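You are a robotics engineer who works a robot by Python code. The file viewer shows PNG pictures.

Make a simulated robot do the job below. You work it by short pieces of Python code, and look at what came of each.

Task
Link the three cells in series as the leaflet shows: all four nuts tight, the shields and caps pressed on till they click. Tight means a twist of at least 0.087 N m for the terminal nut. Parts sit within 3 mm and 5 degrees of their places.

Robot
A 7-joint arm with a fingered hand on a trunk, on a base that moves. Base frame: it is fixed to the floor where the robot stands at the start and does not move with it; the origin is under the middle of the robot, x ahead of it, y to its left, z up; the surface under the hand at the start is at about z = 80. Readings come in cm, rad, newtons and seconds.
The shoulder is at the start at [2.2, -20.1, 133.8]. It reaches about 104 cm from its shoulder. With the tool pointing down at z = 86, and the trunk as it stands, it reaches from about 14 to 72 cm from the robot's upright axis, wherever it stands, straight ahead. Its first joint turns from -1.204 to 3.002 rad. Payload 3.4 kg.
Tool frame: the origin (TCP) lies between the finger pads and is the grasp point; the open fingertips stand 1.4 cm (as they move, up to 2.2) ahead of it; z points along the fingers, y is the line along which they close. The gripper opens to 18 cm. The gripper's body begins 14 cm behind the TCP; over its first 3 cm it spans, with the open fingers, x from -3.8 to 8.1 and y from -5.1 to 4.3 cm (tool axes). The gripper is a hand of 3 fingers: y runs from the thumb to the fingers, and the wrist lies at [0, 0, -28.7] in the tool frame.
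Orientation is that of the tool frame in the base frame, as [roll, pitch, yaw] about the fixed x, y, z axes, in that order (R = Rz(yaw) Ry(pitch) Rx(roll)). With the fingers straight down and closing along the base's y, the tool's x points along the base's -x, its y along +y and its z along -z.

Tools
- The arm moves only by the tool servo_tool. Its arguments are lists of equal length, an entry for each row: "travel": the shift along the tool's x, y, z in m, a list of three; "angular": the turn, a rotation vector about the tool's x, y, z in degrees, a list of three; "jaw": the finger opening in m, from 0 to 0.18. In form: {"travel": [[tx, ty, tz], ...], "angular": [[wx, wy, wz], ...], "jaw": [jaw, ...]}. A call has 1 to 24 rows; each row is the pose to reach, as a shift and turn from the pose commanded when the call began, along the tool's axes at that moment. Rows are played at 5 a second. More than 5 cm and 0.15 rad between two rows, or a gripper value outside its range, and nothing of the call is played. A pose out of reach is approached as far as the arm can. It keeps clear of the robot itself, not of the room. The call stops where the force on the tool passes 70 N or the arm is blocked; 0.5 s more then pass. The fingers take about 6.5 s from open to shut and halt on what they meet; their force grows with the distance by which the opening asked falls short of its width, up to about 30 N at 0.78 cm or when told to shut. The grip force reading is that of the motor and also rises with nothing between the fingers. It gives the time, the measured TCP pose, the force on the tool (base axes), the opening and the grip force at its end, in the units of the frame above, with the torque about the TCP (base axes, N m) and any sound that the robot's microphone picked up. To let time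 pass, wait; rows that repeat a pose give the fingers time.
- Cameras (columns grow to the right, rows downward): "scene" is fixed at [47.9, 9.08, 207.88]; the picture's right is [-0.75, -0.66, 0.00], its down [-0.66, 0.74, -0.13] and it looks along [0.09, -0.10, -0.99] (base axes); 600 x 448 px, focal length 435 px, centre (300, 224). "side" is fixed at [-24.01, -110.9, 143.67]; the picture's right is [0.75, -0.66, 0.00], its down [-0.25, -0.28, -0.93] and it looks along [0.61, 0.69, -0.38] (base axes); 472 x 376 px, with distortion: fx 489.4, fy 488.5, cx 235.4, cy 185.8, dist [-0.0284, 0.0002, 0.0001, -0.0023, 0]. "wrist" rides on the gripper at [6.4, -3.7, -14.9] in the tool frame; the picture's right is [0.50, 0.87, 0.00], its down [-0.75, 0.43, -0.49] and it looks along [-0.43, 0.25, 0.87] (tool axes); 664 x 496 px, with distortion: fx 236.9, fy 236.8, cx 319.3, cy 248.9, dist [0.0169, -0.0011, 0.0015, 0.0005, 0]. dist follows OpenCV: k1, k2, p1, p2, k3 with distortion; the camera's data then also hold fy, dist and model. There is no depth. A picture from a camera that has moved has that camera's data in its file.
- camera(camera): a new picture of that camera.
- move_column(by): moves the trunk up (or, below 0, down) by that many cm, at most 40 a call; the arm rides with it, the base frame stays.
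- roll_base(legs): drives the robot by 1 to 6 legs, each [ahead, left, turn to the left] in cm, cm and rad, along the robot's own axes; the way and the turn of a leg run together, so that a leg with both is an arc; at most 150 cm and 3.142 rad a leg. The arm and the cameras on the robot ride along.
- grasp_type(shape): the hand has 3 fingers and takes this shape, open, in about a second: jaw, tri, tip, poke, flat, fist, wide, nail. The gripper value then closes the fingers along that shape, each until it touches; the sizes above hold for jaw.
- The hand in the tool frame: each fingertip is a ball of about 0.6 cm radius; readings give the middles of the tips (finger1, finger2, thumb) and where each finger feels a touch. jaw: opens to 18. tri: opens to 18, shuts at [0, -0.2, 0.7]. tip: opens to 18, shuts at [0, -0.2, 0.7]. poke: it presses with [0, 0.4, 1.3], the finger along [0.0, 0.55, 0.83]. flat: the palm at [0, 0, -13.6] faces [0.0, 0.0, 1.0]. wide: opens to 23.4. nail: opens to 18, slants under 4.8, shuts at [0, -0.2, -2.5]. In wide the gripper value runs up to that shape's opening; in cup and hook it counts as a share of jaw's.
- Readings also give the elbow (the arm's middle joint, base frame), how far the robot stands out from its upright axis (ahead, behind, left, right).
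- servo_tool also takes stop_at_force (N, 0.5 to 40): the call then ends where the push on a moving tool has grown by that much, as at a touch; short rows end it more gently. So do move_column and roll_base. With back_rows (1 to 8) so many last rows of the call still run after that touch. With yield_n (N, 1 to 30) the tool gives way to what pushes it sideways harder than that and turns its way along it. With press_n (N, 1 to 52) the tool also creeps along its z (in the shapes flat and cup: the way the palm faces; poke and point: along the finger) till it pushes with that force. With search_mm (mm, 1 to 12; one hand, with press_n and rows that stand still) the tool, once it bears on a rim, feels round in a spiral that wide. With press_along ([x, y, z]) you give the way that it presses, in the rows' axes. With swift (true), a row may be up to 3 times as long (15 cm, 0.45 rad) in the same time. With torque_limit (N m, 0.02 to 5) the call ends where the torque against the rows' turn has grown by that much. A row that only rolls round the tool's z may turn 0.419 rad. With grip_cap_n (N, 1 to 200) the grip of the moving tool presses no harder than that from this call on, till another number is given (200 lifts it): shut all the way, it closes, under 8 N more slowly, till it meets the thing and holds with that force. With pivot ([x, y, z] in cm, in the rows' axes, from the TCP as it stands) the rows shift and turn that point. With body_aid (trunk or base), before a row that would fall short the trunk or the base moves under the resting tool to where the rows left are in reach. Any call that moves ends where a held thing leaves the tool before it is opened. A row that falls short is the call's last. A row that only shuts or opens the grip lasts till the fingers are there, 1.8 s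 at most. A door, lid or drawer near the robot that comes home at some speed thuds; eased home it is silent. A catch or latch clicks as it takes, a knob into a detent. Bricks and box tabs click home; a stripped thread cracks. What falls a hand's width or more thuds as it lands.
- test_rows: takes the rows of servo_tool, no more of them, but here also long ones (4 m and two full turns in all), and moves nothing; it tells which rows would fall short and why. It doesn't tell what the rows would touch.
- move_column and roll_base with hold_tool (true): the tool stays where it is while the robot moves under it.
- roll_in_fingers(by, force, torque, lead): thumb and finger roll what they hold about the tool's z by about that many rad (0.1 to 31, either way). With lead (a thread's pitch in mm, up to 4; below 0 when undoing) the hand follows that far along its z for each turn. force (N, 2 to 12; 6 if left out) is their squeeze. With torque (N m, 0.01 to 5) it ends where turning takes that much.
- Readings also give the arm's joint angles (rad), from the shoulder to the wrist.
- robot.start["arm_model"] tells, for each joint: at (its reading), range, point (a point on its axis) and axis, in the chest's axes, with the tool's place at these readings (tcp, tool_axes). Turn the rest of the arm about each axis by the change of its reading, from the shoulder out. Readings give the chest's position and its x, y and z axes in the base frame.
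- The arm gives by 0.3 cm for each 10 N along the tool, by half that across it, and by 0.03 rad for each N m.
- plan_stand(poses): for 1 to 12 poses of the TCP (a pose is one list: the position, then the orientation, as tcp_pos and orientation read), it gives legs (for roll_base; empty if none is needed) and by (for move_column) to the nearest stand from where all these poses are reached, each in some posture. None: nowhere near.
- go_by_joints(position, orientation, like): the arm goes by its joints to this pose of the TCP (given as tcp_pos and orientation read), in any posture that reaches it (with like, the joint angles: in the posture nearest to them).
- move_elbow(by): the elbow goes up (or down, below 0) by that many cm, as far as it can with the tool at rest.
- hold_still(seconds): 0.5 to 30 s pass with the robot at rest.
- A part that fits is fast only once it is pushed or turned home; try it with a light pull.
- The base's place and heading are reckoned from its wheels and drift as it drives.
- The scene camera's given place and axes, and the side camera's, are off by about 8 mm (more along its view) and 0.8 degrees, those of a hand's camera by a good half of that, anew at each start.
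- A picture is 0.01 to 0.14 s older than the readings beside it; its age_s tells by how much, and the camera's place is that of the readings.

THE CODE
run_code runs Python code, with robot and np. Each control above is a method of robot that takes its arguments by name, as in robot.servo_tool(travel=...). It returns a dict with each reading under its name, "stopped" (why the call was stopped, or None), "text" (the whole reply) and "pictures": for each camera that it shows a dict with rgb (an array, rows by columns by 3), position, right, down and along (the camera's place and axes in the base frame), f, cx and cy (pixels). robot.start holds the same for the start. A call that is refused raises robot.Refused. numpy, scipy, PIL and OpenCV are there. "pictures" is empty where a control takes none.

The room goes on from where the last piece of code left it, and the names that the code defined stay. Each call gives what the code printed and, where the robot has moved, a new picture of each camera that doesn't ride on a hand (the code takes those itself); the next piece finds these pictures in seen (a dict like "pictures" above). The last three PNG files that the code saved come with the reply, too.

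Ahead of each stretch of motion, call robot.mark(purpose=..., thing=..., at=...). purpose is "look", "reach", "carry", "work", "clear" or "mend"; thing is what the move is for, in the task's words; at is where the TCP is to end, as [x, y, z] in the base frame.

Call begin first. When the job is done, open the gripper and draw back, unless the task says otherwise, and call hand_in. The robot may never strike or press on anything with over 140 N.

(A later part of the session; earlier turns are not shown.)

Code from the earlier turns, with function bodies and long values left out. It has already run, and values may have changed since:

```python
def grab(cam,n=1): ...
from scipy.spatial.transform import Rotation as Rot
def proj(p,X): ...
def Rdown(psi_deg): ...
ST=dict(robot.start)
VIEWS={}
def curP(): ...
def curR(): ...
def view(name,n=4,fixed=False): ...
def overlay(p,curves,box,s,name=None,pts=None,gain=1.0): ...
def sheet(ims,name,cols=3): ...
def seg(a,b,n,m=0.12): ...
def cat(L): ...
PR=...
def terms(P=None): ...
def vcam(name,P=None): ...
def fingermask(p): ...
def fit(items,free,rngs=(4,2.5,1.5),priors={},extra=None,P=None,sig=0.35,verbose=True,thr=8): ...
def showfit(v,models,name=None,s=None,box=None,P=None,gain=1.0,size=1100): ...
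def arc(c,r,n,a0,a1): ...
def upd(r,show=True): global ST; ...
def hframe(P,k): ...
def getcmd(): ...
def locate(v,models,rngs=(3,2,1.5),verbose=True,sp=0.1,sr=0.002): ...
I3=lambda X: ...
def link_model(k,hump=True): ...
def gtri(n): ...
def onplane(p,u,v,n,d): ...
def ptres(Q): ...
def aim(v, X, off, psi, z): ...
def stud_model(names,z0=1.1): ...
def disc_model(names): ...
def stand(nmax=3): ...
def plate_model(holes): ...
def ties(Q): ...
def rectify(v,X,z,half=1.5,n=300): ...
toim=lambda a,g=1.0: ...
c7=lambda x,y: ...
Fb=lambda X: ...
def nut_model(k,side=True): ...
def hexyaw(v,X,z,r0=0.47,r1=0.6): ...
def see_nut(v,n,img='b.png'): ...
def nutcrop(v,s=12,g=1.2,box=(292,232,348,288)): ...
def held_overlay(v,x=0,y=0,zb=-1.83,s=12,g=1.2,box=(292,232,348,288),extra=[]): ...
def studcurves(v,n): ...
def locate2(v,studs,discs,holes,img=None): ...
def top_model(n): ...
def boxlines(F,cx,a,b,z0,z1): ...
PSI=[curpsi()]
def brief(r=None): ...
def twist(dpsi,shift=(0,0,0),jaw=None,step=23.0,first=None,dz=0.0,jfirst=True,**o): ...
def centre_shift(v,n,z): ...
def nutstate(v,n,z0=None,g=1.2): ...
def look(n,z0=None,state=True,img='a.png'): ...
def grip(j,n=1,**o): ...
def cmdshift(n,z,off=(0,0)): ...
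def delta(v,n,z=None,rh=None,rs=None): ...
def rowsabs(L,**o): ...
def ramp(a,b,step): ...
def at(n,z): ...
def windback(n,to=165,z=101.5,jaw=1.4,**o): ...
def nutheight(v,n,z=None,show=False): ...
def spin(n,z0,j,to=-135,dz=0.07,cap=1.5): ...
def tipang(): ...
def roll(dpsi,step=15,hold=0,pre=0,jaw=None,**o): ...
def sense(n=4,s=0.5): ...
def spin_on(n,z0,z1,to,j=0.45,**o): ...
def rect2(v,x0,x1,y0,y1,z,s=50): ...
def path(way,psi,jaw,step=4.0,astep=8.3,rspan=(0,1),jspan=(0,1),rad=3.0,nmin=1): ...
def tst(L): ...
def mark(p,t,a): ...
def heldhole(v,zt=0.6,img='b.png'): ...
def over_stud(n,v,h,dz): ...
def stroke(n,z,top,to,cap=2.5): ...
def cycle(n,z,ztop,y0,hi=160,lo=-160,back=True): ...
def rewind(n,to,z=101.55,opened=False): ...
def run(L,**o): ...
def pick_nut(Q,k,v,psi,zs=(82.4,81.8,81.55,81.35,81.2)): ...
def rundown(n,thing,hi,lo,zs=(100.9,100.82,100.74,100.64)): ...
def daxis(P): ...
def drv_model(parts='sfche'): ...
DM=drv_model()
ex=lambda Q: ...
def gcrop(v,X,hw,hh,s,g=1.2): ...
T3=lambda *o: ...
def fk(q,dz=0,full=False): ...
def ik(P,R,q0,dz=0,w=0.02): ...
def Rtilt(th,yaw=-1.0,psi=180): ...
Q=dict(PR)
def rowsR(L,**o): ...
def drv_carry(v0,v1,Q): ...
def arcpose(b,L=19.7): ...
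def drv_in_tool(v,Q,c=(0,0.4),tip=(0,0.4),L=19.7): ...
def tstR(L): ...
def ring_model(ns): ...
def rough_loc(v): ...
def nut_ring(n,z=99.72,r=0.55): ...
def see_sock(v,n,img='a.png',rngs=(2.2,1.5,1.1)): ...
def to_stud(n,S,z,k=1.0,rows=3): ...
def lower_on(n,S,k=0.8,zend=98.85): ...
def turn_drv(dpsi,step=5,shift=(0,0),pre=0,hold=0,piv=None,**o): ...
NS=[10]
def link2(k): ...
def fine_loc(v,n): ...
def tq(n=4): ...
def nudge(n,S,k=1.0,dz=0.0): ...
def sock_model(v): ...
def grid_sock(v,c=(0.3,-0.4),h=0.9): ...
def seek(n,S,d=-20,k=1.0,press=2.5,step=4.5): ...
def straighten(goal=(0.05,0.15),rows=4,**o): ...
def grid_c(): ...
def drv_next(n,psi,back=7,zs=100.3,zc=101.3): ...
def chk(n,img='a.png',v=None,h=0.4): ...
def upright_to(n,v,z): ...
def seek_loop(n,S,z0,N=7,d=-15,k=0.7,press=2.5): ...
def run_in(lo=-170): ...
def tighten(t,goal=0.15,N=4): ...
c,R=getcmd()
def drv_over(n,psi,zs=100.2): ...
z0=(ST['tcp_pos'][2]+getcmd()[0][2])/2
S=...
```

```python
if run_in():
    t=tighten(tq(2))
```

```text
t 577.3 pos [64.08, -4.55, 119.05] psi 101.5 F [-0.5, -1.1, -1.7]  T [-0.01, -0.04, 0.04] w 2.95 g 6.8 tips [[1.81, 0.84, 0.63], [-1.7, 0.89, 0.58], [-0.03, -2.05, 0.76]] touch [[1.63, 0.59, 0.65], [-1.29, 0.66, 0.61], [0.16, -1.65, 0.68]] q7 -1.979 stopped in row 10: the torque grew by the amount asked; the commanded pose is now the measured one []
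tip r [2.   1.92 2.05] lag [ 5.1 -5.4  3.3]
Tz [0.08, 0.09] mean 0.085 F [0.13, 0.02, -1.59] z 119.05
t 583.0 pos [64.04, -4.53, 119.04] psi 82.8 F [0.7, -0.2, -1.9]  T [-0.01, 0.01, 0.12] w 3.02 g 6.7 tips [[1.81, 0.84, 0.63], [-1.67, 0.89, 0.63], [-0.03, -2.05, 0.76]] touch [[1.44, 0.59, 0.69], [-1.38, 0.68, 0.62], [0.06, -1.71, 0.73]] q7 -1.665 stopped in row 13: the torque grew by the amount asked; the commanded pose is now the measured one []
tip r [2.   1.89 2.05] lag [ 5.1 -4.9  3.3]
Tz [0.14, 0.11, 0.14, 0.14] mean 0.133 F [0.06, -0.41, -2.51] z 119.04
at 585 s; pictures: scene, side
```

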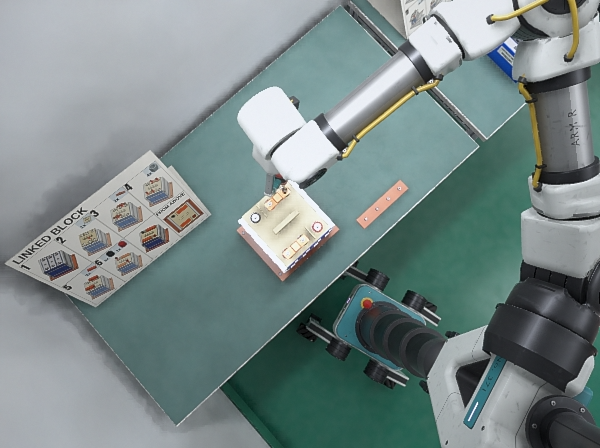

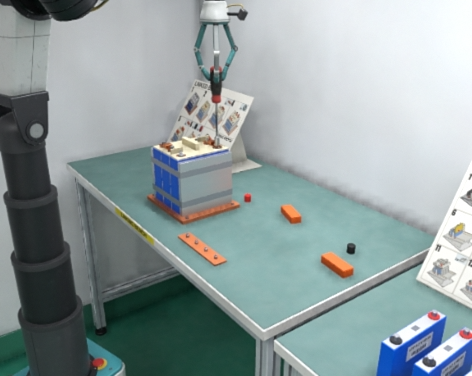

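```python
r=roll(-5,step=1.7,torque_limit=0.07);t=tq(4)
mark('carry','nut driver',[60.8,-41.4,82.3])
r=roll(9,step=4.5)
c,R=getcmd()
r=rowsR([(c+[0,0,z],R,0) for z in (0.25,0.55,0.9,1.5,2.2)],stop_at_force=7)
S=chk('fr',h=0.5);v='v%d'%NS[0]
VIEWS[v]['rgb']=grab('wrist',12)['rgb']
ims=[]
for w in ['v%d'%i for i in range(8,NS[0]+1)]:
    o=[]
    for n in ('nl','nm','fm','fr'):
        u=proj(vcam(w),[*terms()[n][:2],99.72])[0]
        o.append('%s %s'%(n,'-' if fingermask(VIEWS[w])[int(u[1]),int(u[0])] or (295<u[0]<345 and 165<u[1]<285) else '%.0f(%.1f)'%hexyaw(w,terms()[n],99.72)))
    print(w,o)
sheet([toim(rectify(v,terms()[n],99.72,1.2,300)) for n in ('nl','nm','fm')]+[toim(rectify('v33',terms()[n],99.72,1.2,300)) for n in ('nl','nm','fr')],'b.png',3)
```

```text
t 586.2 pos [64.05, -4.53, 119.04] psi 78.0 F [0.0, 0.3, -3.2]  T [-0.02, 0.01, 0.16] w 3.02 g 7.1 tips [[1.81, 0.84, 0.63], [-1.67, 0.89, 0.63], [-0.03, -2.05, 0.76]] touch [[1.47, 0.52, 0.69], [-1.42, 0.77, 0.64], [0.12, -1.73, 0.68]] q7 -1.581  []
tip r [2.   1.89 2.05] lag [ 5.1 -4.9  3.3]
Tz [0.18, 0.15, 0.13, 0.16] mean 0.155 F [-0.09, 0.13, -2.41] z 119.06
t 589.1 pos [64.04, -4.51, 119.04] psi 86.5 F [1.0, -0.4, -1.1]  T [0.04, -0.02, 0.02] w 2.93 g 6.6 tips [[1.59, 1.06, 0.75], [-1.76, 0.8, 0.69], [-0.03, -2.05, 0.76]] touch [[1.35, 0.73, 0.73], [-1.52, 0.61, 0.65], [0.07, -1.57, 0.7]] q7 -1.73  []
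tip r [1.91 1.93 2.05] lag [-3.7 -8.6  3.3]
t 590.7 pos [63.95, -4.37, 121.24] psi 86.5 F [-0.1, 0.7, -1.1]  T [0.04, -0.01, -0.03] w 2.91 g 7.2 tips [[1.84, 0.91, 0.72], [-1.74, 0.84, 0.65], [-0.03, -2.05, 0.76]] touch [[1.49, 0.7, 0.68], [-1.36, 0.74, 0.72], [0.14, -1.63, 0.69]] q7 -1.745  []
Sx=0.247(0.020) Sy=-0.179(0.017) Sr=0.712(0.010)
[('v42', 'sock', 31, 0.23)]
tool [ 63.96  -4.42 121.19] socket [ 63.91  -4.71 101.17] stud - socket [0.05  0.005]
v8 ['nl -', 'nm 58(0.7)', 'fm 22(3.9)', 'fr 54(3.9)']
v9 ['nl -', 'nm 12(0.0)', 'fm 22(4.0)', 'fr 58(5.2)']
v10 ['nl -', 'nm 2(0.2)', 'fm 22(4.1)', 'fr 57(5.7)']
v11 ['nl -', 'nm 56(2.9)', 'fm -', 'fr 55(2.8)']
v12 ['nl -', 'nm 11(1.6)', 'fm -', 'fr -']
v13 ['nl -', 'nm -', 'fm -', 'fr 57(0.6)']
v14 ['nl 24(2.7)', 'nm -', 'fm 20(1.6)', 'fr 56(1.9)']
v15 ['nl 27(2.6)', 'nm -', 'fm 24(2.1)', 'fr 56(3.8)']
v16 ['nl 25(2.9)', 'nm -', 'fm 21(2.5)', 'fr 48(3.0)']
v17 ['nl 26(2.9)', 'nm -', 'fm 24(1.2)', 'fr 54(0.9)']
v18 ['nl 30(3.1)', 'nm -', 'fm 31(1.8)', 'fr 57(2.5)']
v19 ['nl 30(2.8)', 'nm -', 'fm 24(1.0)', 'fr 57(1.7)']
v20 ['nl 28(2.7)', 'nm -', 'fm 24(1.0)', 'fr 57(1.1)']
v21 ['nl 28(2.5)', 'nm -', 'fm 9(1.4)', 'fr 3(1.7)']
v22 ['nl -', 'nm -', 'fm 22(3.1)', 'fr 1(2.0)']
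v23 ['nl -', 'nm -', 'fm 22(2.5)', 'fr 2(2.3)']
v24 ['nl -', 'nm -', 'fm -', 'fr 55(2.5)']
v25 ['nl -', 'nm -', 'fm -', 'fr 56(2.6)']
v26 ['nl -', 'nm -', 'fm -', 'fr 55(2.3)']
v27 ['nl -', 'nm -', 'fm -', 'fr 58(2.8)']
v28 ['nl -', 'nm -', 'fm -', 'fr 55(2.8)']
v29 ['nl -', 'nm -', 'fm -', 'fr 58(0.8)']
v30 ['nl -', 'nm -', 'fm -', 'fr 46(2.0)']
v31 ['nl 25(1.9)', 'nm -', 'fm -', 'fr 56(1.1)']
v32 ['nl -', 'nm 56(1.0)', 'fm -', 'fr 56(1.2)']
v33 ['nl -', 'nm 10(2.2)', 'fm -', 'fr 0(0.5)']
v34 ['nl 23(0.9)', 'nm 10(2.0)', 'fm -', 'fr 19(0.3)']
v35 ['nl 27(3.2)', 'nm 7(3.0)', 'fm -', 'fr 60(0.1)']
v36 ['nl 25(3.7)', 'nm 9(3.1)', 'fm -', 'fr 59(0.3)']
v37 ['nl 28(2.4)', 'nm 11(2.8)', 'fm -', 'fr 57(0.1)']
v38 ['nl 29(2.3)', 'nm 11(2.7)', 'fm -', 'fr 54(0.8)']
v39 ['nl 28(3.3)', 'nm 9(2.4)', 'fm -', 'fr -']
v40 ['nl -', 'nm 10(1.7)', 'fm 4(2.7)', 'fr -']
v41 ['nl -', 'nm 10(1.7)', 'fm 2(3.8)', 'fr -']
v42 ['nl 24(0.9)', 'nm -', 'fm -', 'fr -']
at 591 s; pictures: scene, side, a.png, b.png
```

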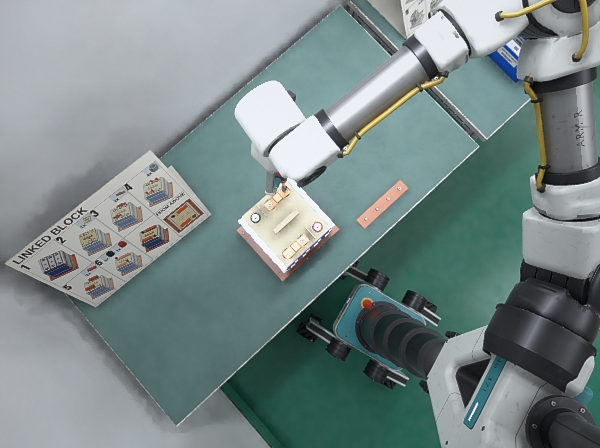

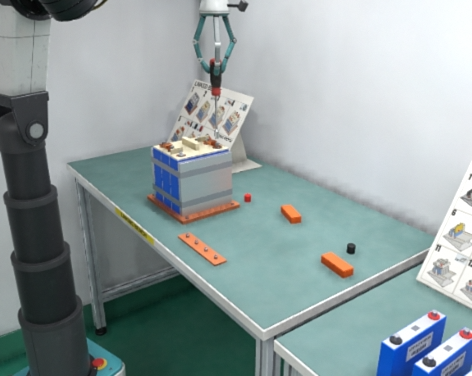

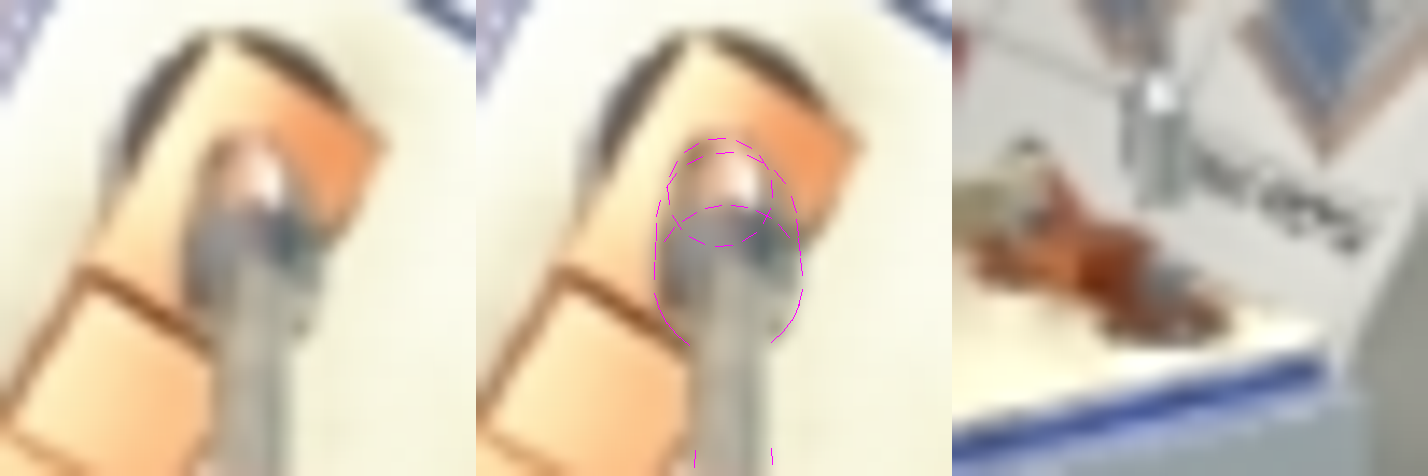

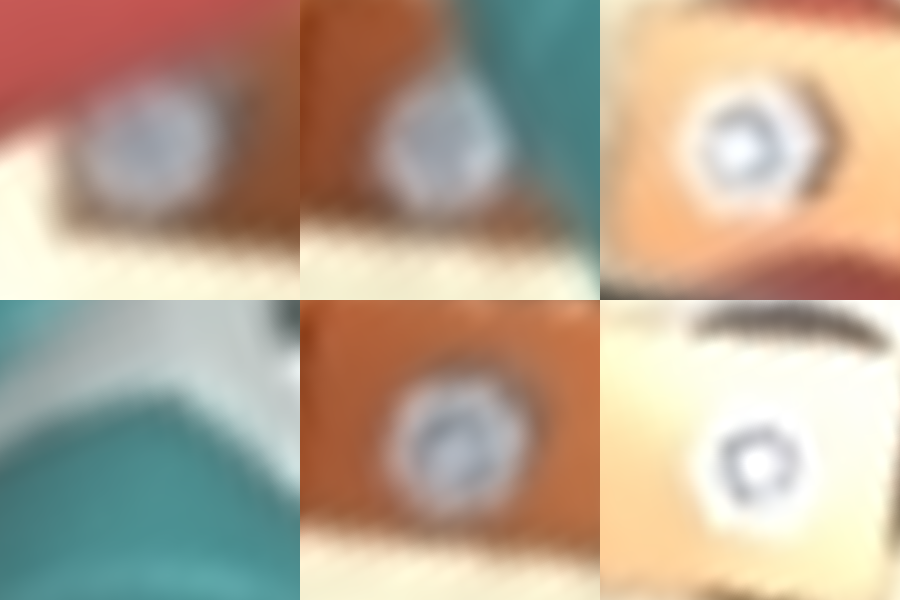

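```python
s=getcmd()[0];tg=np.array([61.12,-21.2,118.2]);a0=PSI[0]
f=0.5-0.5*np.cos(np.pi*(np.arange(10)+1)/10)
L=[(np.r_[(s+(tg-s)*x)[:2],s[2]+(tg[2]-s[2])*np.clip((x-0.5)*2,0,1)],a0-7.5*(i+1),0) for i,x in enumerate(f)]
L+=[(tg,a,0) for a in ramp(a0-75,-156,21)]
assert tst(L)
r=run(L);print(ST['joint angles'])
r=robot.move_column(by=-16.4,stop_at_force=5);upd(r,False);brief();print(ST['joint angles'])
view('u1',fixed=True);overlay(VIEWS['u1'],[],(260,140,380,300),5,'a.png')
def arcpose2(b,L=19.3,roll=0):
    R=Rtilt(min(60,90-b));br=np.radians(b);C=np.array([61.12,-21.6+0.68*np.sin(br),80.05+0.72*np.cos(br)])
    return C+L*np.array([-0.014*np.cos(br),-np.cos(br),np.sin(br)])-R.apply([0,0,0.72]),R*Rot.from_euler('z',roll,degrees=True)
B=[87,81,74,67,60,53,46,39,33,30];L=[]
for i,b in enumerate(B):
    x=1-(i+1)/len(B);P,R=arcpose2(b,19.3+1.7*x,4-29*x);L.append((P,R,0))
tstR(L)
```

```text
18 every row is in reach
fingertips at the last pose, as now bent (base frame): [[63.2, -21.3, 117.5], [60.0, -22.7, 117.5], [60.4, -19.3, 117.5]]
t 594.8 pos [61.19, -21.15, 118.17] psi -155.6 F [0.3, 0.3, -1.3]  T [0.03, 0.01, -0.02] w 2.91 g 7.2 tips [[1.84, 0.91, 0.72], [-1.74, 0.84, 0.65], [-0.03, -2.05, 0.76]] touch [[1.52, 0.62, 0.68], [-1.26, 0.65, 0.71], [0.12, -1.6, 0.71]] q7 2.218  []
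[-0.522, 2.169, 0.417, 2.236, 1.888, -1.129, 2.218]
t 605.5 pos [61.13, -21.27, 101.75] psi -156.1 F [-0.1, -1.1, -0.6]  T [-0.01, 0.01, -0.02] w 3.0 g 6.9 tips [[1.83, 0.97, 0.73], [-1.74, 1.01, 0.6], [-0.03, -2.05, 0.76]] touch [[1.48, 0.71, 0.68], [-1.27, 0.71, 0.64], [0.05, -1.59, 0.71]] q7 2.204  []
[-0.438, 2.238, 0.321, 2.255, 1.932, -1.047, 2.204]
10 every row is in reach
fingertips at the last pose, as now bent (base frame): [[62.6, -38.6, 89.3], [59.1, -38.5, 89.6], [61.0, -37.0, 92.0]]
at 606 s; pictures: scene, side, a.png
```

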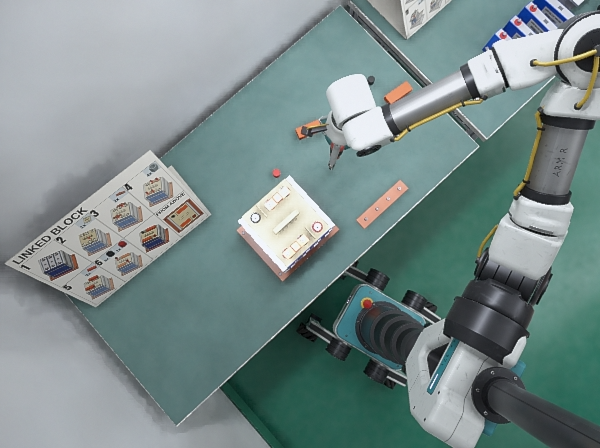

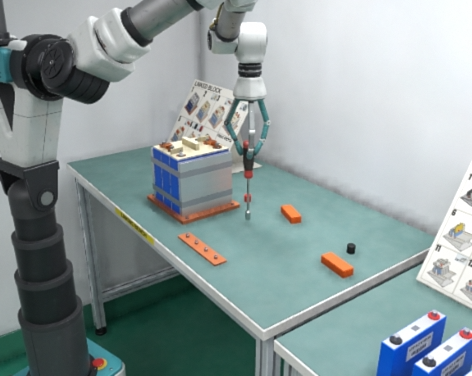

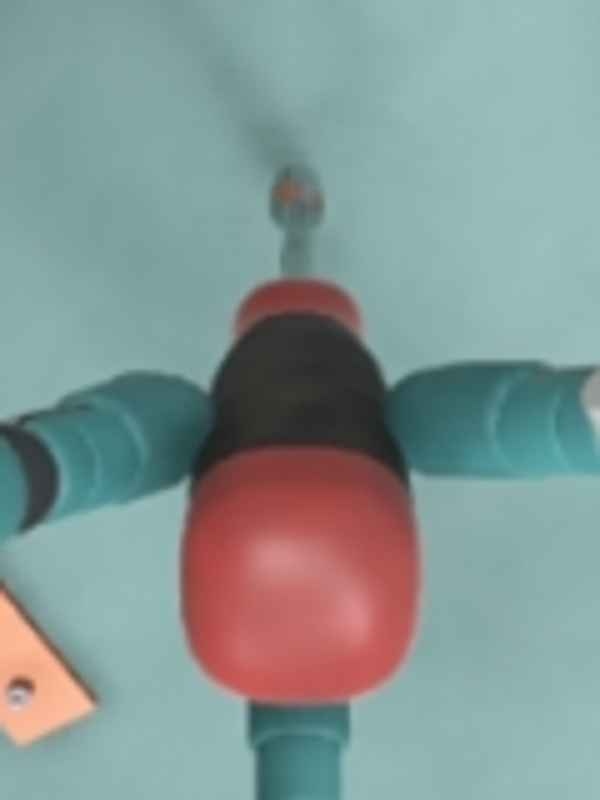

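```python
r=rowsR(L);assert not r['stopped'] and 'out of reach' not in r['text'];print(ST['joint angles'])
L=[(*arcpose2(b,19.3,4),0) for b in (27,22,17,12,8,5.5,4,3.1)];assert tstR(L)
r=rowsR(L,grip_cap_n=3.5,stop_at_force=5)
view('u2');showfit('u2',[DM],'a.png',P=Q,box=(200,90,440,320),s=4)
```

```text
t 608.2 pos [60.89, -38.6, 90.56] psi 171.2 F [0.2, 0.5, 0.2]  T [0.02, 0.01, -0.05] w 2.99 g 6.9 tips [[1.83, 0.97, 0.73], [-1.74, 1.01, 0.6], [-0.03, -2.05, 0.76]] touch [[1.46, 0.66, 0.66], [-1.28, 0.79, 0.67], [0.07, -1.68, 0.69]] q7 1.314  []
[0.269, 1.48, -0.567, 1.244, 2.632, -1.464, 1.314]
8 every row is in reach
fingertips at the last pose, as now bent (base frame): [[62.6, -41.4, 80.8], [59.1, -41.3, 81.1], [61.0, -39.8, 83.5]]
t 612.2 pos [60.79, -41.39, 82.13] psi 171.1 F [0.1, -0.4, 5.2]  T [0.22, -0.01, 0.04] w 2.83 g 3.3 tips [[2.1, 1.11, 0.87], [-1.69, 1.09, 0.65], [-0.03, -2.05, 0.76]] touch [[2.0, 1.14, 0.72], [-1.31, 0.96, 0.58], [0.12, -1.76, 0.9]] q7 1.21  []
at 612 s; pictures: scene, side, a.png
```

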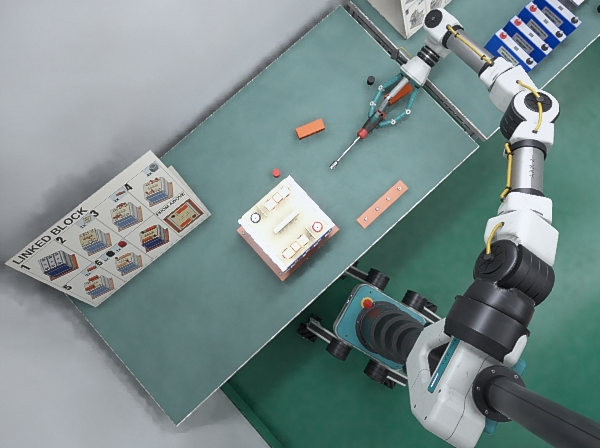

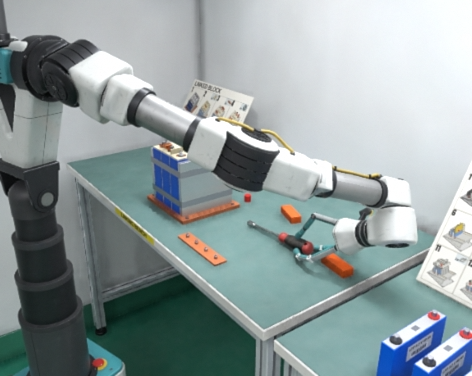

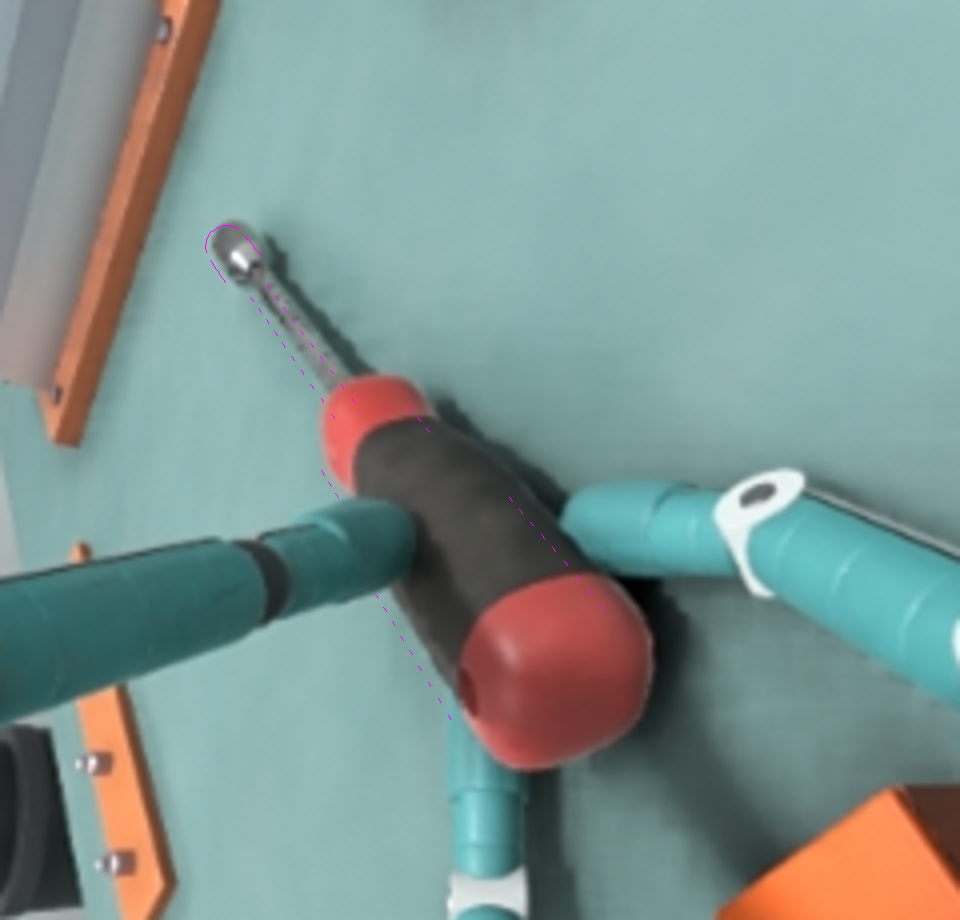

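```python
import inspect
c,Rc=getcmd();print(c,curP()+curR().apply(ST['fingertips']))
mark('clear','nut driver',c+[0,-1,8])
r=rowsR([(c+[0,0,0.12],Rc,3.4),(c+[0,0,0.3],Rc,4.2),(c+[0,0,0.45],Rc,4.6),(c+[0,0,0.45],Rc,4.6)])
print(curP()+curR().apply(ST['fingertips']))
v=view('s0',fixed=True)
from PIL import Image
Image.fromarray(v['rgb'].astype(np.uint8)).resize((1328,992)).save('a.png')
```

```text
[ 60.833 -41.393  82.164] [[ 62.809 -41.284  80.609]
 [ 59.029 -41.28   80.967]
 [ 60.928 -39.718  83.532]]
t 614.2 pos [60.87, -41.37, 82.52] psi 171.1 F [0.8, 0.1, 0.6]  T [-0.02, -0.02, -0.03] w 4.67 g 0.0 tips [[2.48, 1.43, 0.77], [-2.54, 1.43, 0.73], [0.01, -2.98, 0.72]] touch [[3.1, 2.23, 0.76], None, None] q7 1.218  []
[[ 63.239 -41.543  80.746]
 [ 58.234 -41.327  81.077]
 [ 61.123 -39.258  84.728]]
at 614 s; pictures: scene, side, a.png
```

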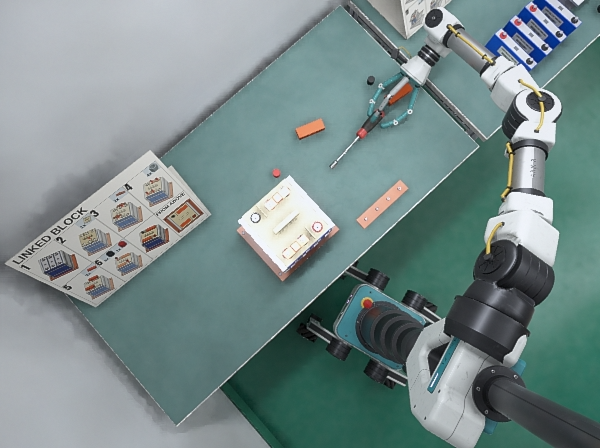

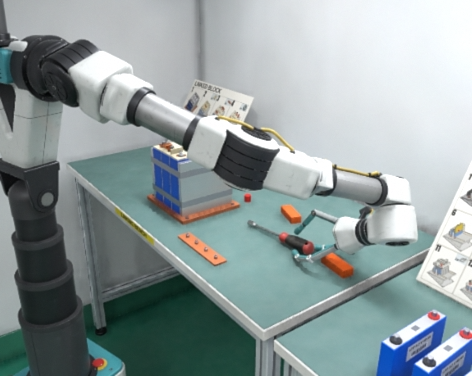

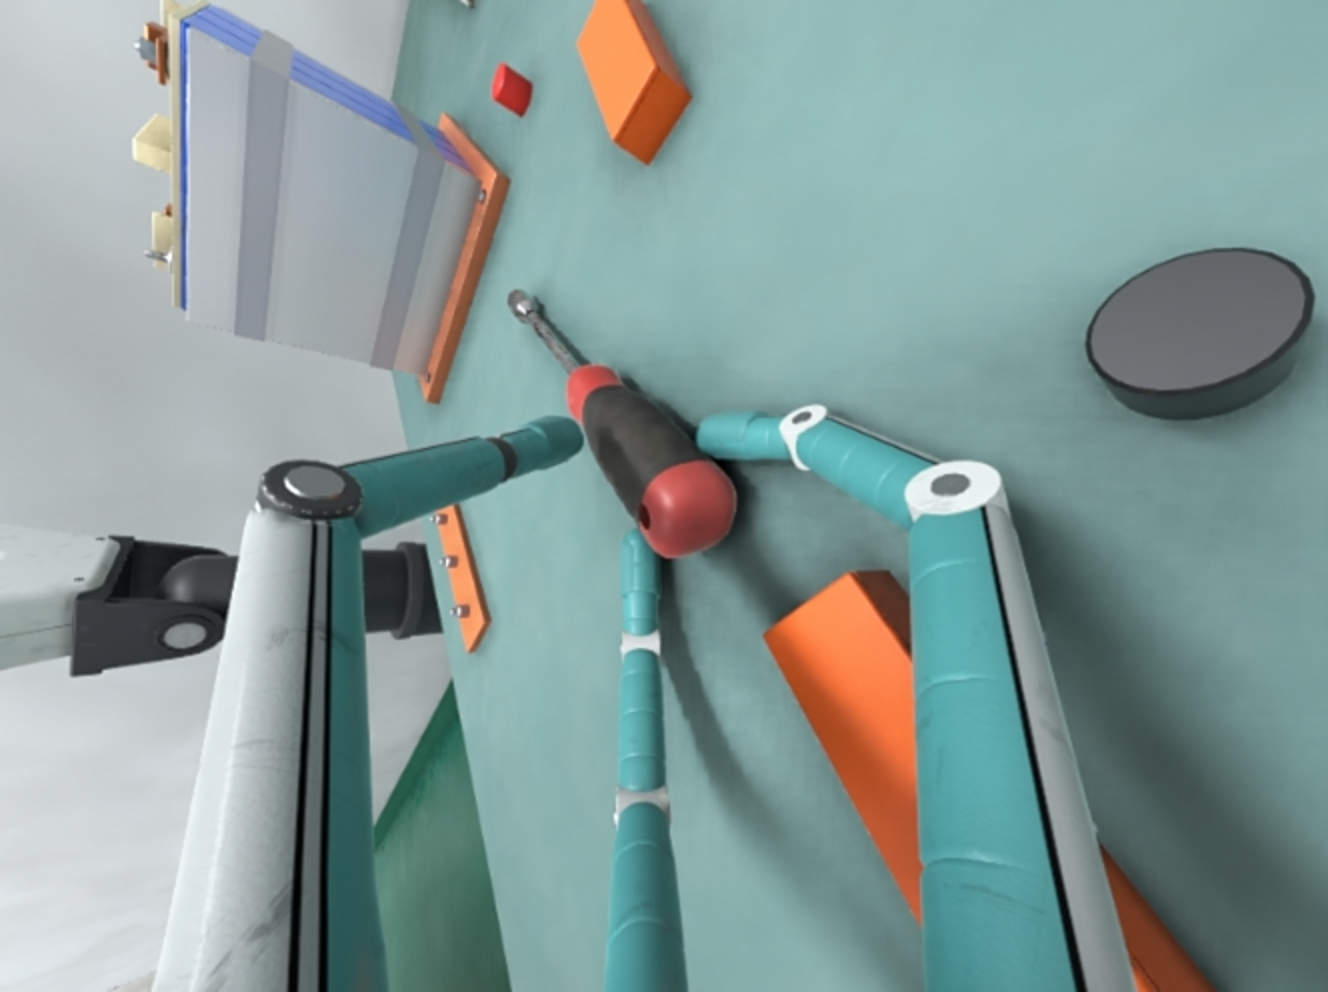

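```python
for nm_,X in dict(s1=[73.5,-26.2,82],s2=[61.2,-52.1,82],bk=[70.1,-49.8,82],rd=[72.5,-9.3,82]).items():
    out=[]
    for v in VIEWS:
        try:
            c=vcam(v);u=proj(c,X)[0];d=np.linalg.norm(np.array(X)-c['position'])
            if 20<u[0]<644 and 20<u[1]<476 and (np.array(X)-c['position'])@np.array(c['along'])>0 and d<38 and not v.startswith('n'): out.append('%s:%d'%(v,d))
        except Exception as e: pass
    print(nm_,out)
```

```text
s1 ['w24:15', 'a1:37', 'a2:37', 'v2:30', 'v3:29', 'v4:29', 'v5:30', 'v6:31', 'v7:37', 'u1:37', 'u2:28', 's0:28']
s2 ['a1:33', 'a2:33', 'v1:31', 'v2:15', 'v3:12', 'v4:12', 'v5:16', 'v6:20', 'u2:12', 's0:12']
bk ['v1:30', 'v2:15', 'v3:11', 'v4:11', 'v5:15', 'u2:11', 's0:11']
rd ['w11:37', 'w12:35', 'w13:34', 'w16:20', 'w17:16', 'w18:15', 'w19:15', 'w20:17', 'w21:32', 'w22:29', 'w23:33', 'v7:35', 'u1:35']
at 614 s; pictures: none, as the robot has not moved
```

```python
def autocrop(v,X,r,size=440):
    c=vcam(v);d=(np.array(X)-c['position'])@np.array(c['along']);h=int(max(12,min(110,237*r/d)));s=max(1,size//(2*h));return gcrop(v,X,h,h,s,1.0)
sheet([autocrop(v,[73.5,-26.2,81.5],6) for v in ['w24','a1','v2','v3','v5','v6','v7','u1','s0']],'a.png',3)
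sheet([autocrop(v,[61.2,-52.1,81.5],6) for v in ['a1','a2','v1','v2','v3','v5','v6','u2','w1']],'b.png',3)
sheet([autocrop(v,[70.1,-49.8,81.5],3.5) for v in ['v1','v2','v3','v5']]+[autocrop(v,[72.5,-9.3,81.5],3) for v in ['w16','w17','w18','w20','s0']],'c.png',3)
```

```text
at 614 s; pictures: a.png, b.png, c.png
```

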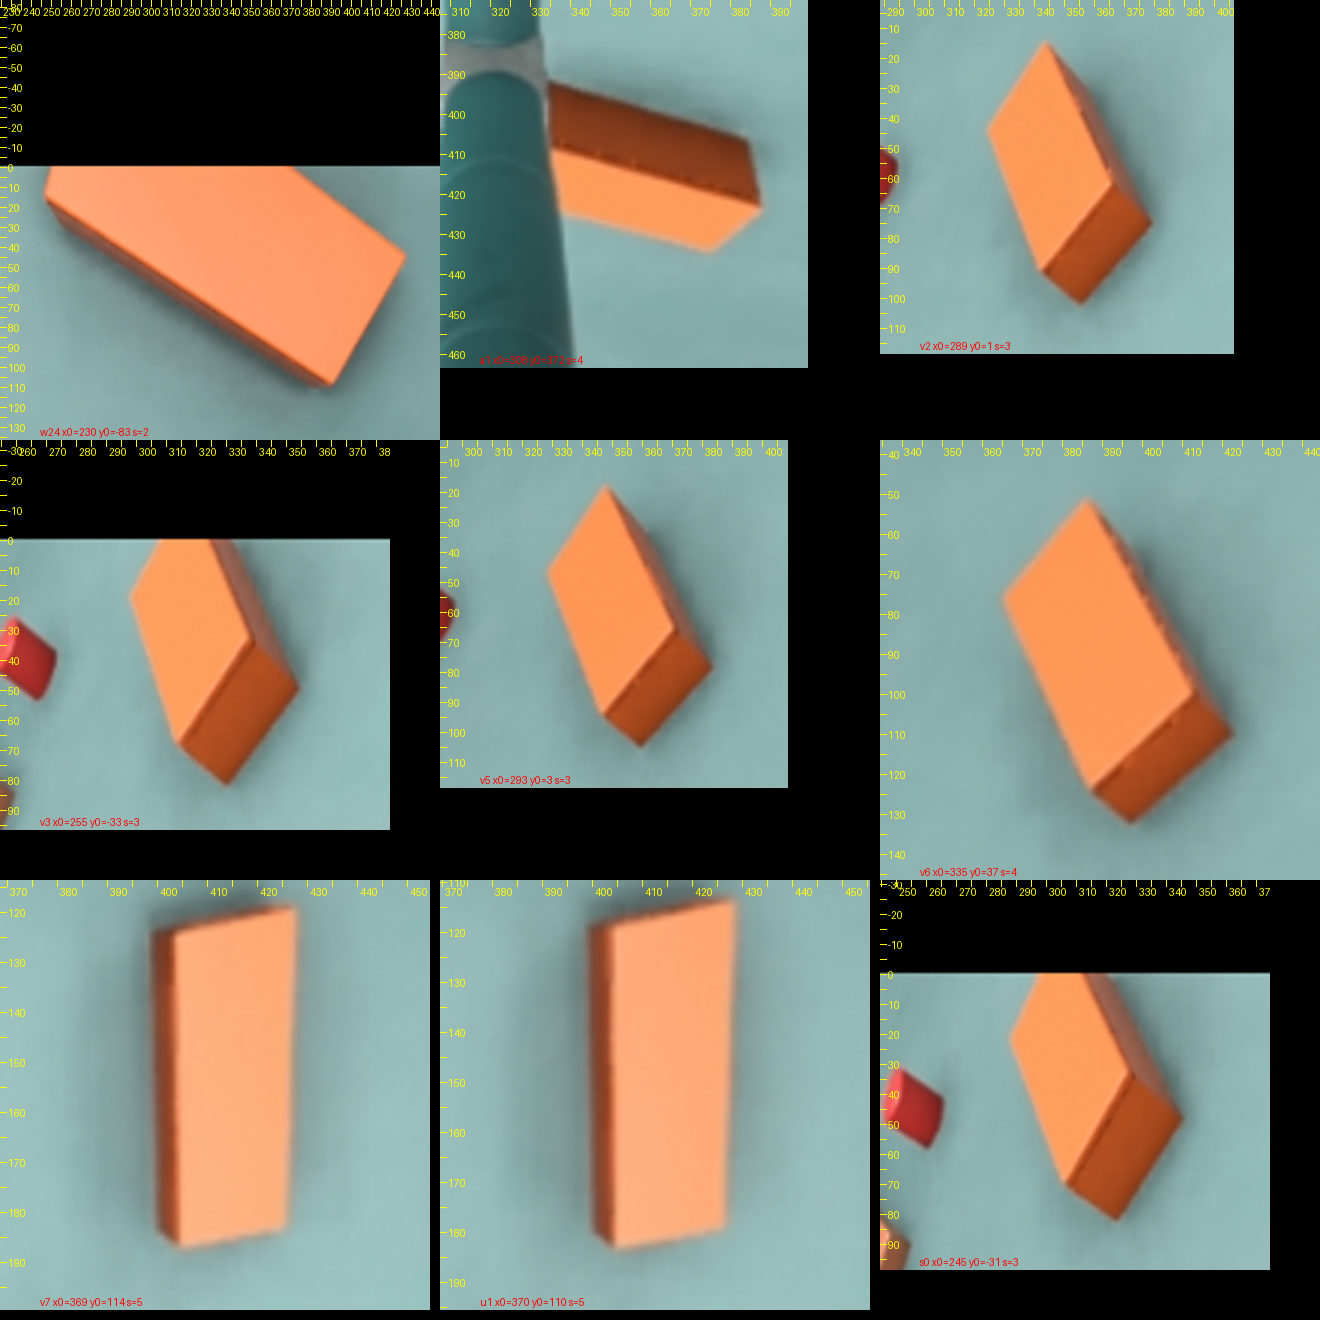

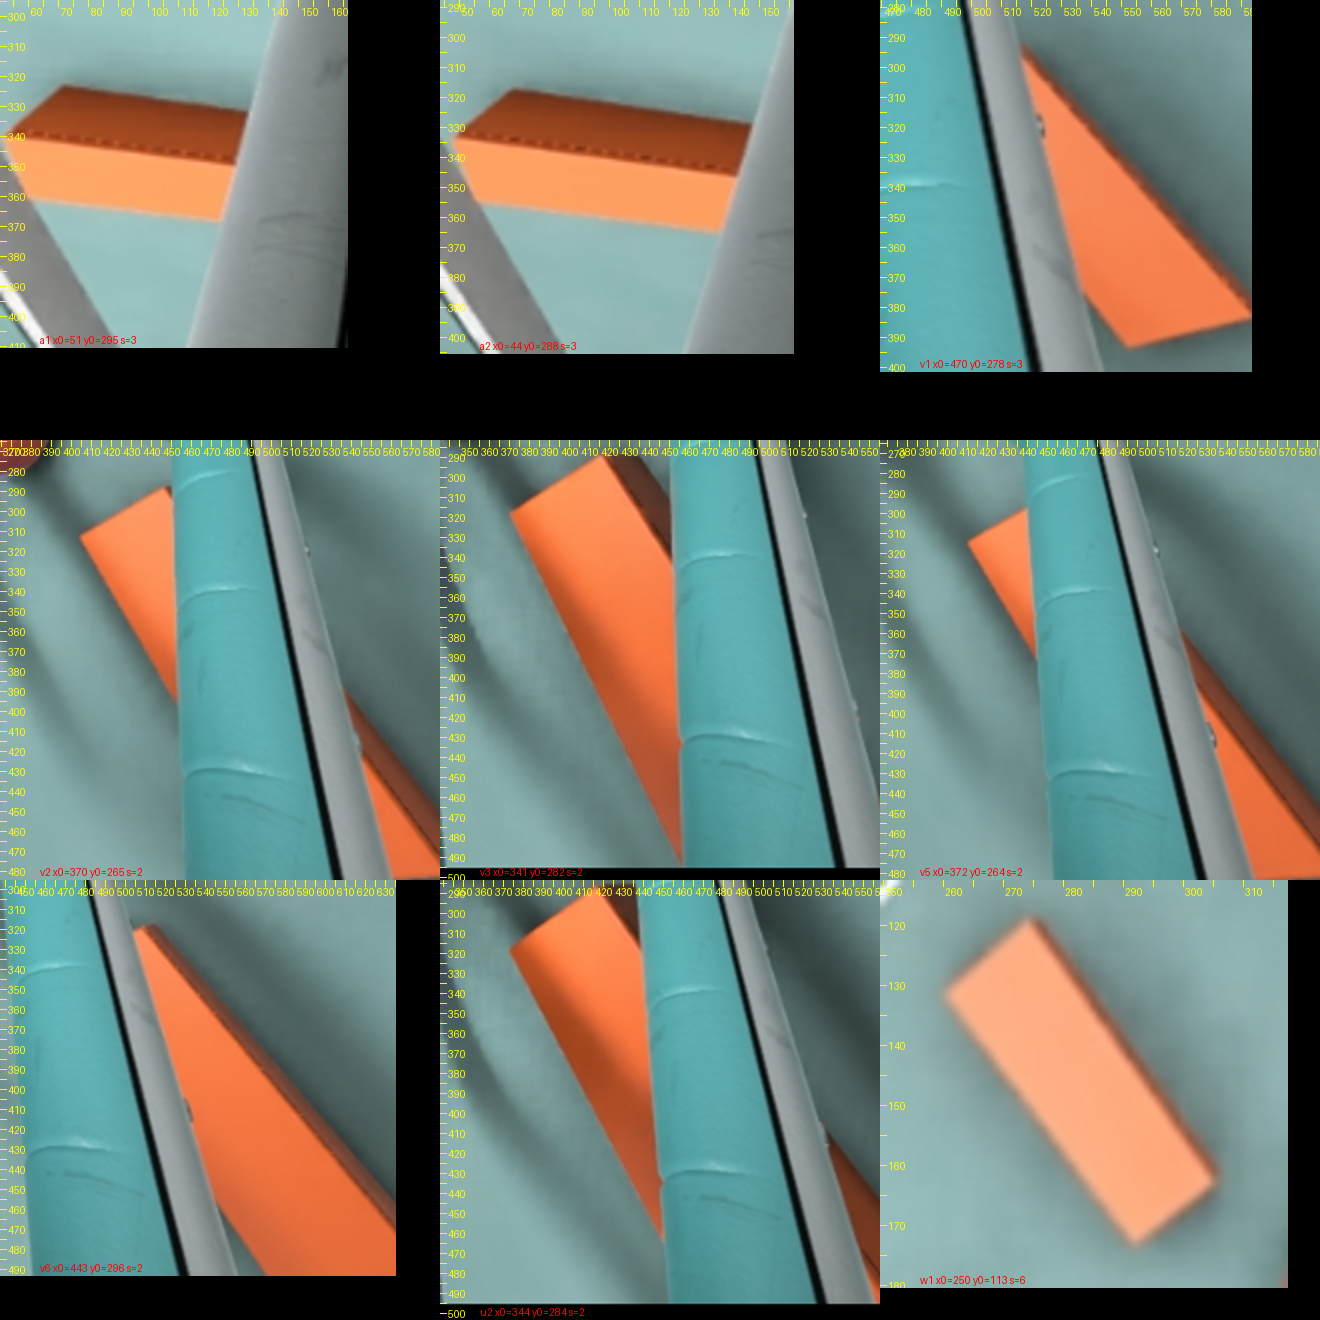

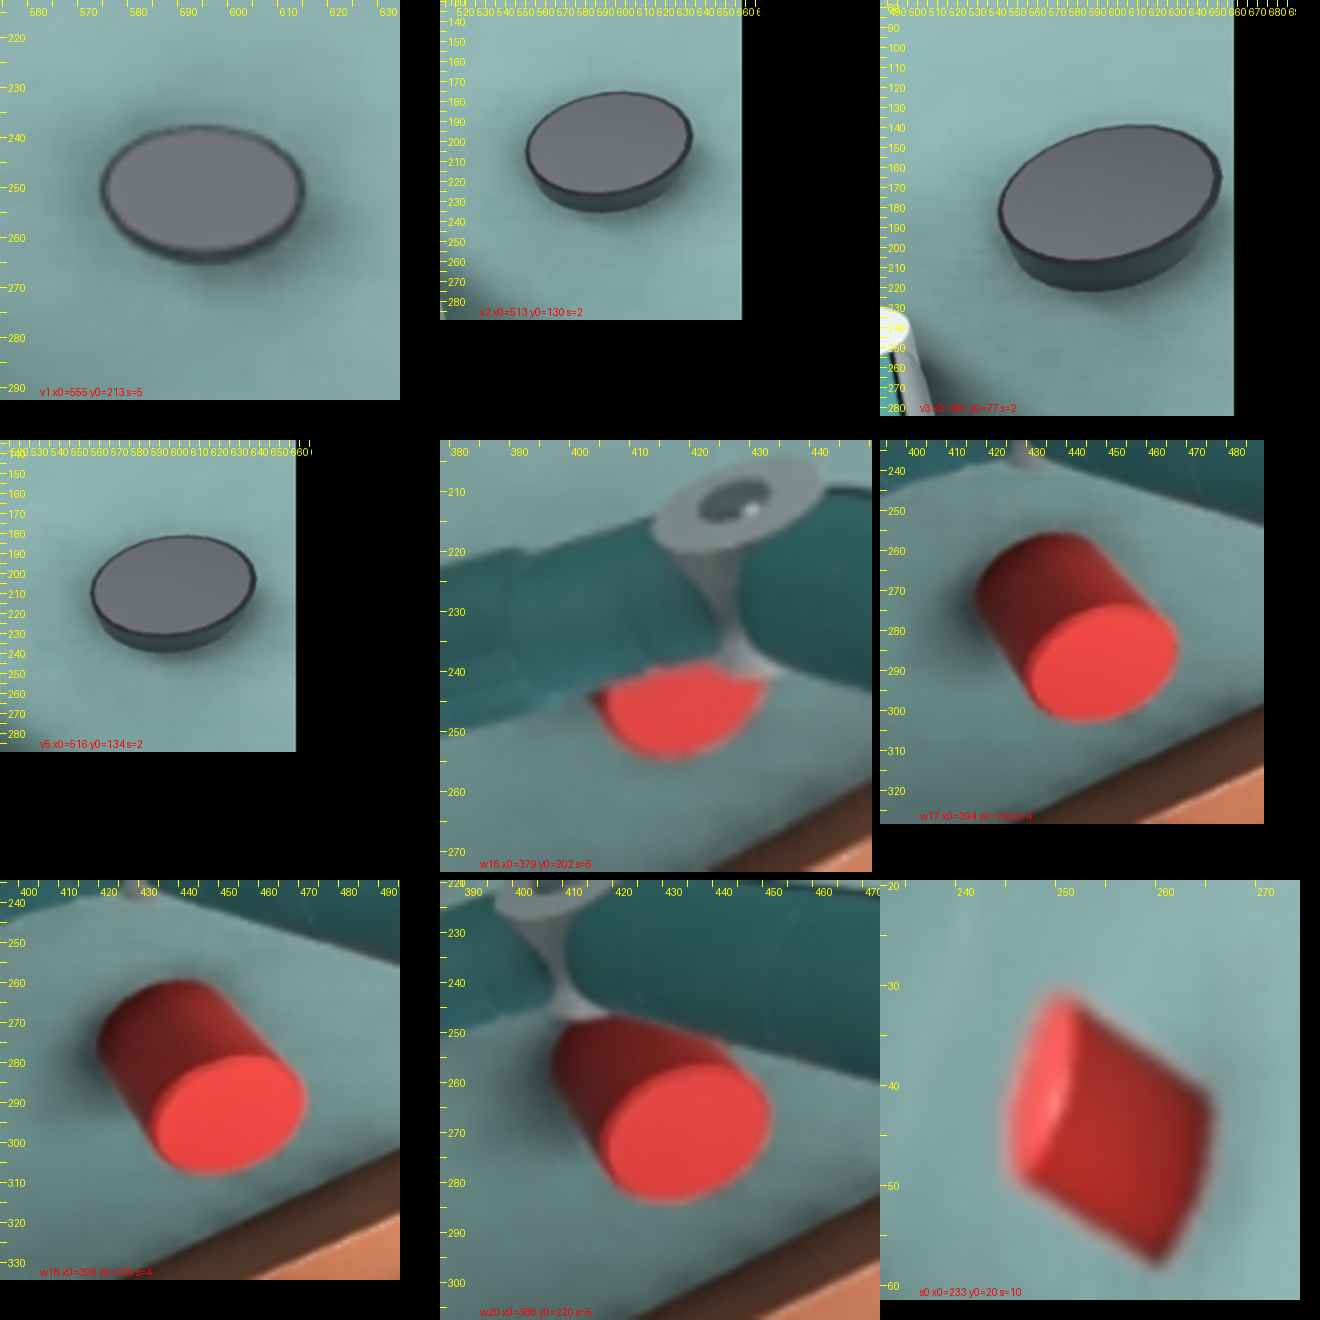

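```python
def box_model(k,low=True,n=10,inner=False):
    def m_box(P,cam):
        F,Rm=hframe(P,k);F0,R0=hframe(REF,k);cl=(cam-F0([0,0,0]))@R0
        a,b,h=P['Sa'],P['Sb'],P['Sh'];C=np.array([[a,-b],[a,b],[-a,b],[-a,-b]]);N=np.array([[1,0],[0,1],[-1,0],[0,-1]]);D0=[4.15,1.6,4.15,1.6]
        vis=[cl[:2]@N[i]>D0[i] for i in range(4)];L=[]
        for i in range(4):
            p,q=C[i],C[(i+1)%4];nn=n*(2 if i%2 else 1)
            if vis[i]:
                if low: L.append(seg([*p,0],[*q,0],nn,0.08))
                if inner: L.append(seg([*p,h],[*q,h],nn,0.08))
            else: L.append(seg([*p,h],[*q,h],nn,0.08))
            if vis[i]!=vis[(i+1)%4]: L.append(seg([*q,0],[*q,h],5,0.2))
        X,T=cat(L);return F(X),T@Rm.T
    return m_box
def cyl_model(k,low=True):
    def m_cyl(P,cam):
        F,Rm=hframe(P,k);F0,R0=hframe(REF,k);cl=(cam-F0([0,0,0]))@R0;r,h=P['Cr'],P['Ch'];a=np.arctan2(cl[1],cl[0]);d=np.hypot(*cl[:2]);w=np.arccos(min(1,1.1/d))
        L=[arc([0,0,h],r,18,a+w+0.1,a+2*np.pi-w-0.1)]
        if low and w>0.5: L.append(arc([0,0,0],r,12,a-w+0.15,a+w-0.15))
        if w>0.9:
            for s in(-1,1): p=r*np.array([np.cos(a+s*w),np.sin(a+s*w)]);L.append(seg([*p,0],[*p,h],6,0.15))
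        X,T=cat(L);return F(X),T@Rm.T
    return m_cyl
print([k for k in PR if k[:2] in('S1','S2','CB','CR','Sa','Sb','Sh','Cr','Ch')])
def setp(k,x,y,z,yaw): PR.update({k+'x':x,k+'y':y,k+'z':z,k+'rx':0.,k+'ry':0.,k+'yaw':yaw})
setp('S1',73.5,-26.2,80.03,np.radians(65));setp('S2',61.2,-52.1,80.03,np.radians(77));setp('CB',70.1,-49.8,80.03,0);setp('CR',72.5,-9.3,80.03,0)
PR.update(Sa=4.15,Sb=1.6,Sh=2.4,Cr=1.1,Ch=2.2);REF=dict(PR)
S1,S2,CB,CR=box_model('S1'),box_model('S2'),cyl_model('CB'),cyl_model('CR')
items=[(v,S1) for v in ['w24','a1','v2','v3','v5','v6','v7','u1','s0','w1']]+[(v,S2) for v in ['a1','a2','v1','v2','v3','v5','v6','u2','w1','s0']]+[(v,CB) for v in ['v1','v2','v3','v5','s0','w1']]+[(v,CR) for v in ['w17','w18','w20','s0','v3','v7','u1']]
fr=['S1x','S1y','S1yaw','S2x','S2y','S2yaw','CBx','CBy','CRx','CRy','Sa','Sb','Sh','Cr','Ch']
_=fit(items,fr,rngs=(7,5,3,2))
Q2=dict(PR);vs=sorted({v for v,_ in items});fv=[v+'_%d'%i for v in vs for i in range(6)];pri={k:(PR.get(k,0),0.07 if int(k[-1])<3 else 0.002) for k in fv}
_=fit(items,fr+fv,rngs=(3,1.5),priors=pri,P=Q2,verbose=False);print({k:round(Q2[k],3) for k in fr})
sheet([showfit(v,[m],P=Q2,size=440) for v,m in [items[i] for i in (0,2,6,10,14,22,26,27,29)]],'a.png',3)
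```

```text
['Sh']
S1x=73.721(0.003) S1y=-26.061(0.005) S1yaw=1.129(0.001) S2x=61.334(0.004) S2y=-52.164(0.003) S2yaw=1.349(0.001) CBx=70.209(0.003) CBy=-49.795(0.003) CRx=72.249(0.005) CRy=-9.287(0.003) Sa=4.044(0.003) Sb=1.511(0.002) Sh=2.154(0.006) Cr=1.059(0.002) Ch=2.074(0.007)
[('w24', 'm_box', 48, 0.58), ('a1', 'm_box', 28, 1.97), ('v2', 'm_box', 70, 0.48), ('v3', 'm_box', 59, 0.45), ('v5', 'm_box', 70, 0.14), ('v6', 'm_box', 64, 0.99), ('v7', 'm_box', 70, 0.34), ('u1', 'm_box', 70, 0.11), ('s0', 'm_box', 60, 0.17), ('w1', 'm_box', 70, 0.25), ('a1', 'm_box', 28, 2.01), ('a2', 'm_box', 29, 2.38), ('v1', 'm_box', 43, 0.91), ('v2', 'm_box', 27, 0.08), ('v3', 'm_box', 38, 0.24), ('v5', 'm_box', 35, 1.34), ('v6', 'm_box', 33, 1.26), ('u2', 'm_box', 18, 0.87), ('w1', 'm_box', 70, 0.61), ('s0', 'm_box', 36, 0.97), ('v1', 'm_cyl', 42, 0.81), ('v2', 'm_cyl', 41, 1.27), ('v3', 'm_cyl', 30, 1.36), ('v5', 'm_cyl', 42, 0.56), ('s0', 'm_cyl', 34, 0.88), ('w1', 'm_cyl', 42, 0.16), ('w17', 'm_cyl', 42, 0.16), ('w18', 'm_cyl', 42, 0.17), ('w20', 'm_cyl', 31, 0.96), ('s0', 'm_cyl', 42, 0.44), ('v3', 'm_cyl', 42, 0.73), ('v7', 'm_cyl', 42, 0.88), ('u1', 'm_cyl', 42, 0.24)]
{'S1x': 73.744, 'S1y': -26.07, 'S1yaw': 1.131, 'S2x': 61.336, 'S2y': -52.187, 'S2yaw': 1.35, 'CBx': 70.182, 'CBy': -49.851, 'CRx': 72.213, 'CRy': -9.272, 'Sa': 4.1, 'Sb': 1.516, 'Sh': 2.088, 'Cr': 1.072, 'Ch': 2.066}
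at 614 s; pictures: a.png
```

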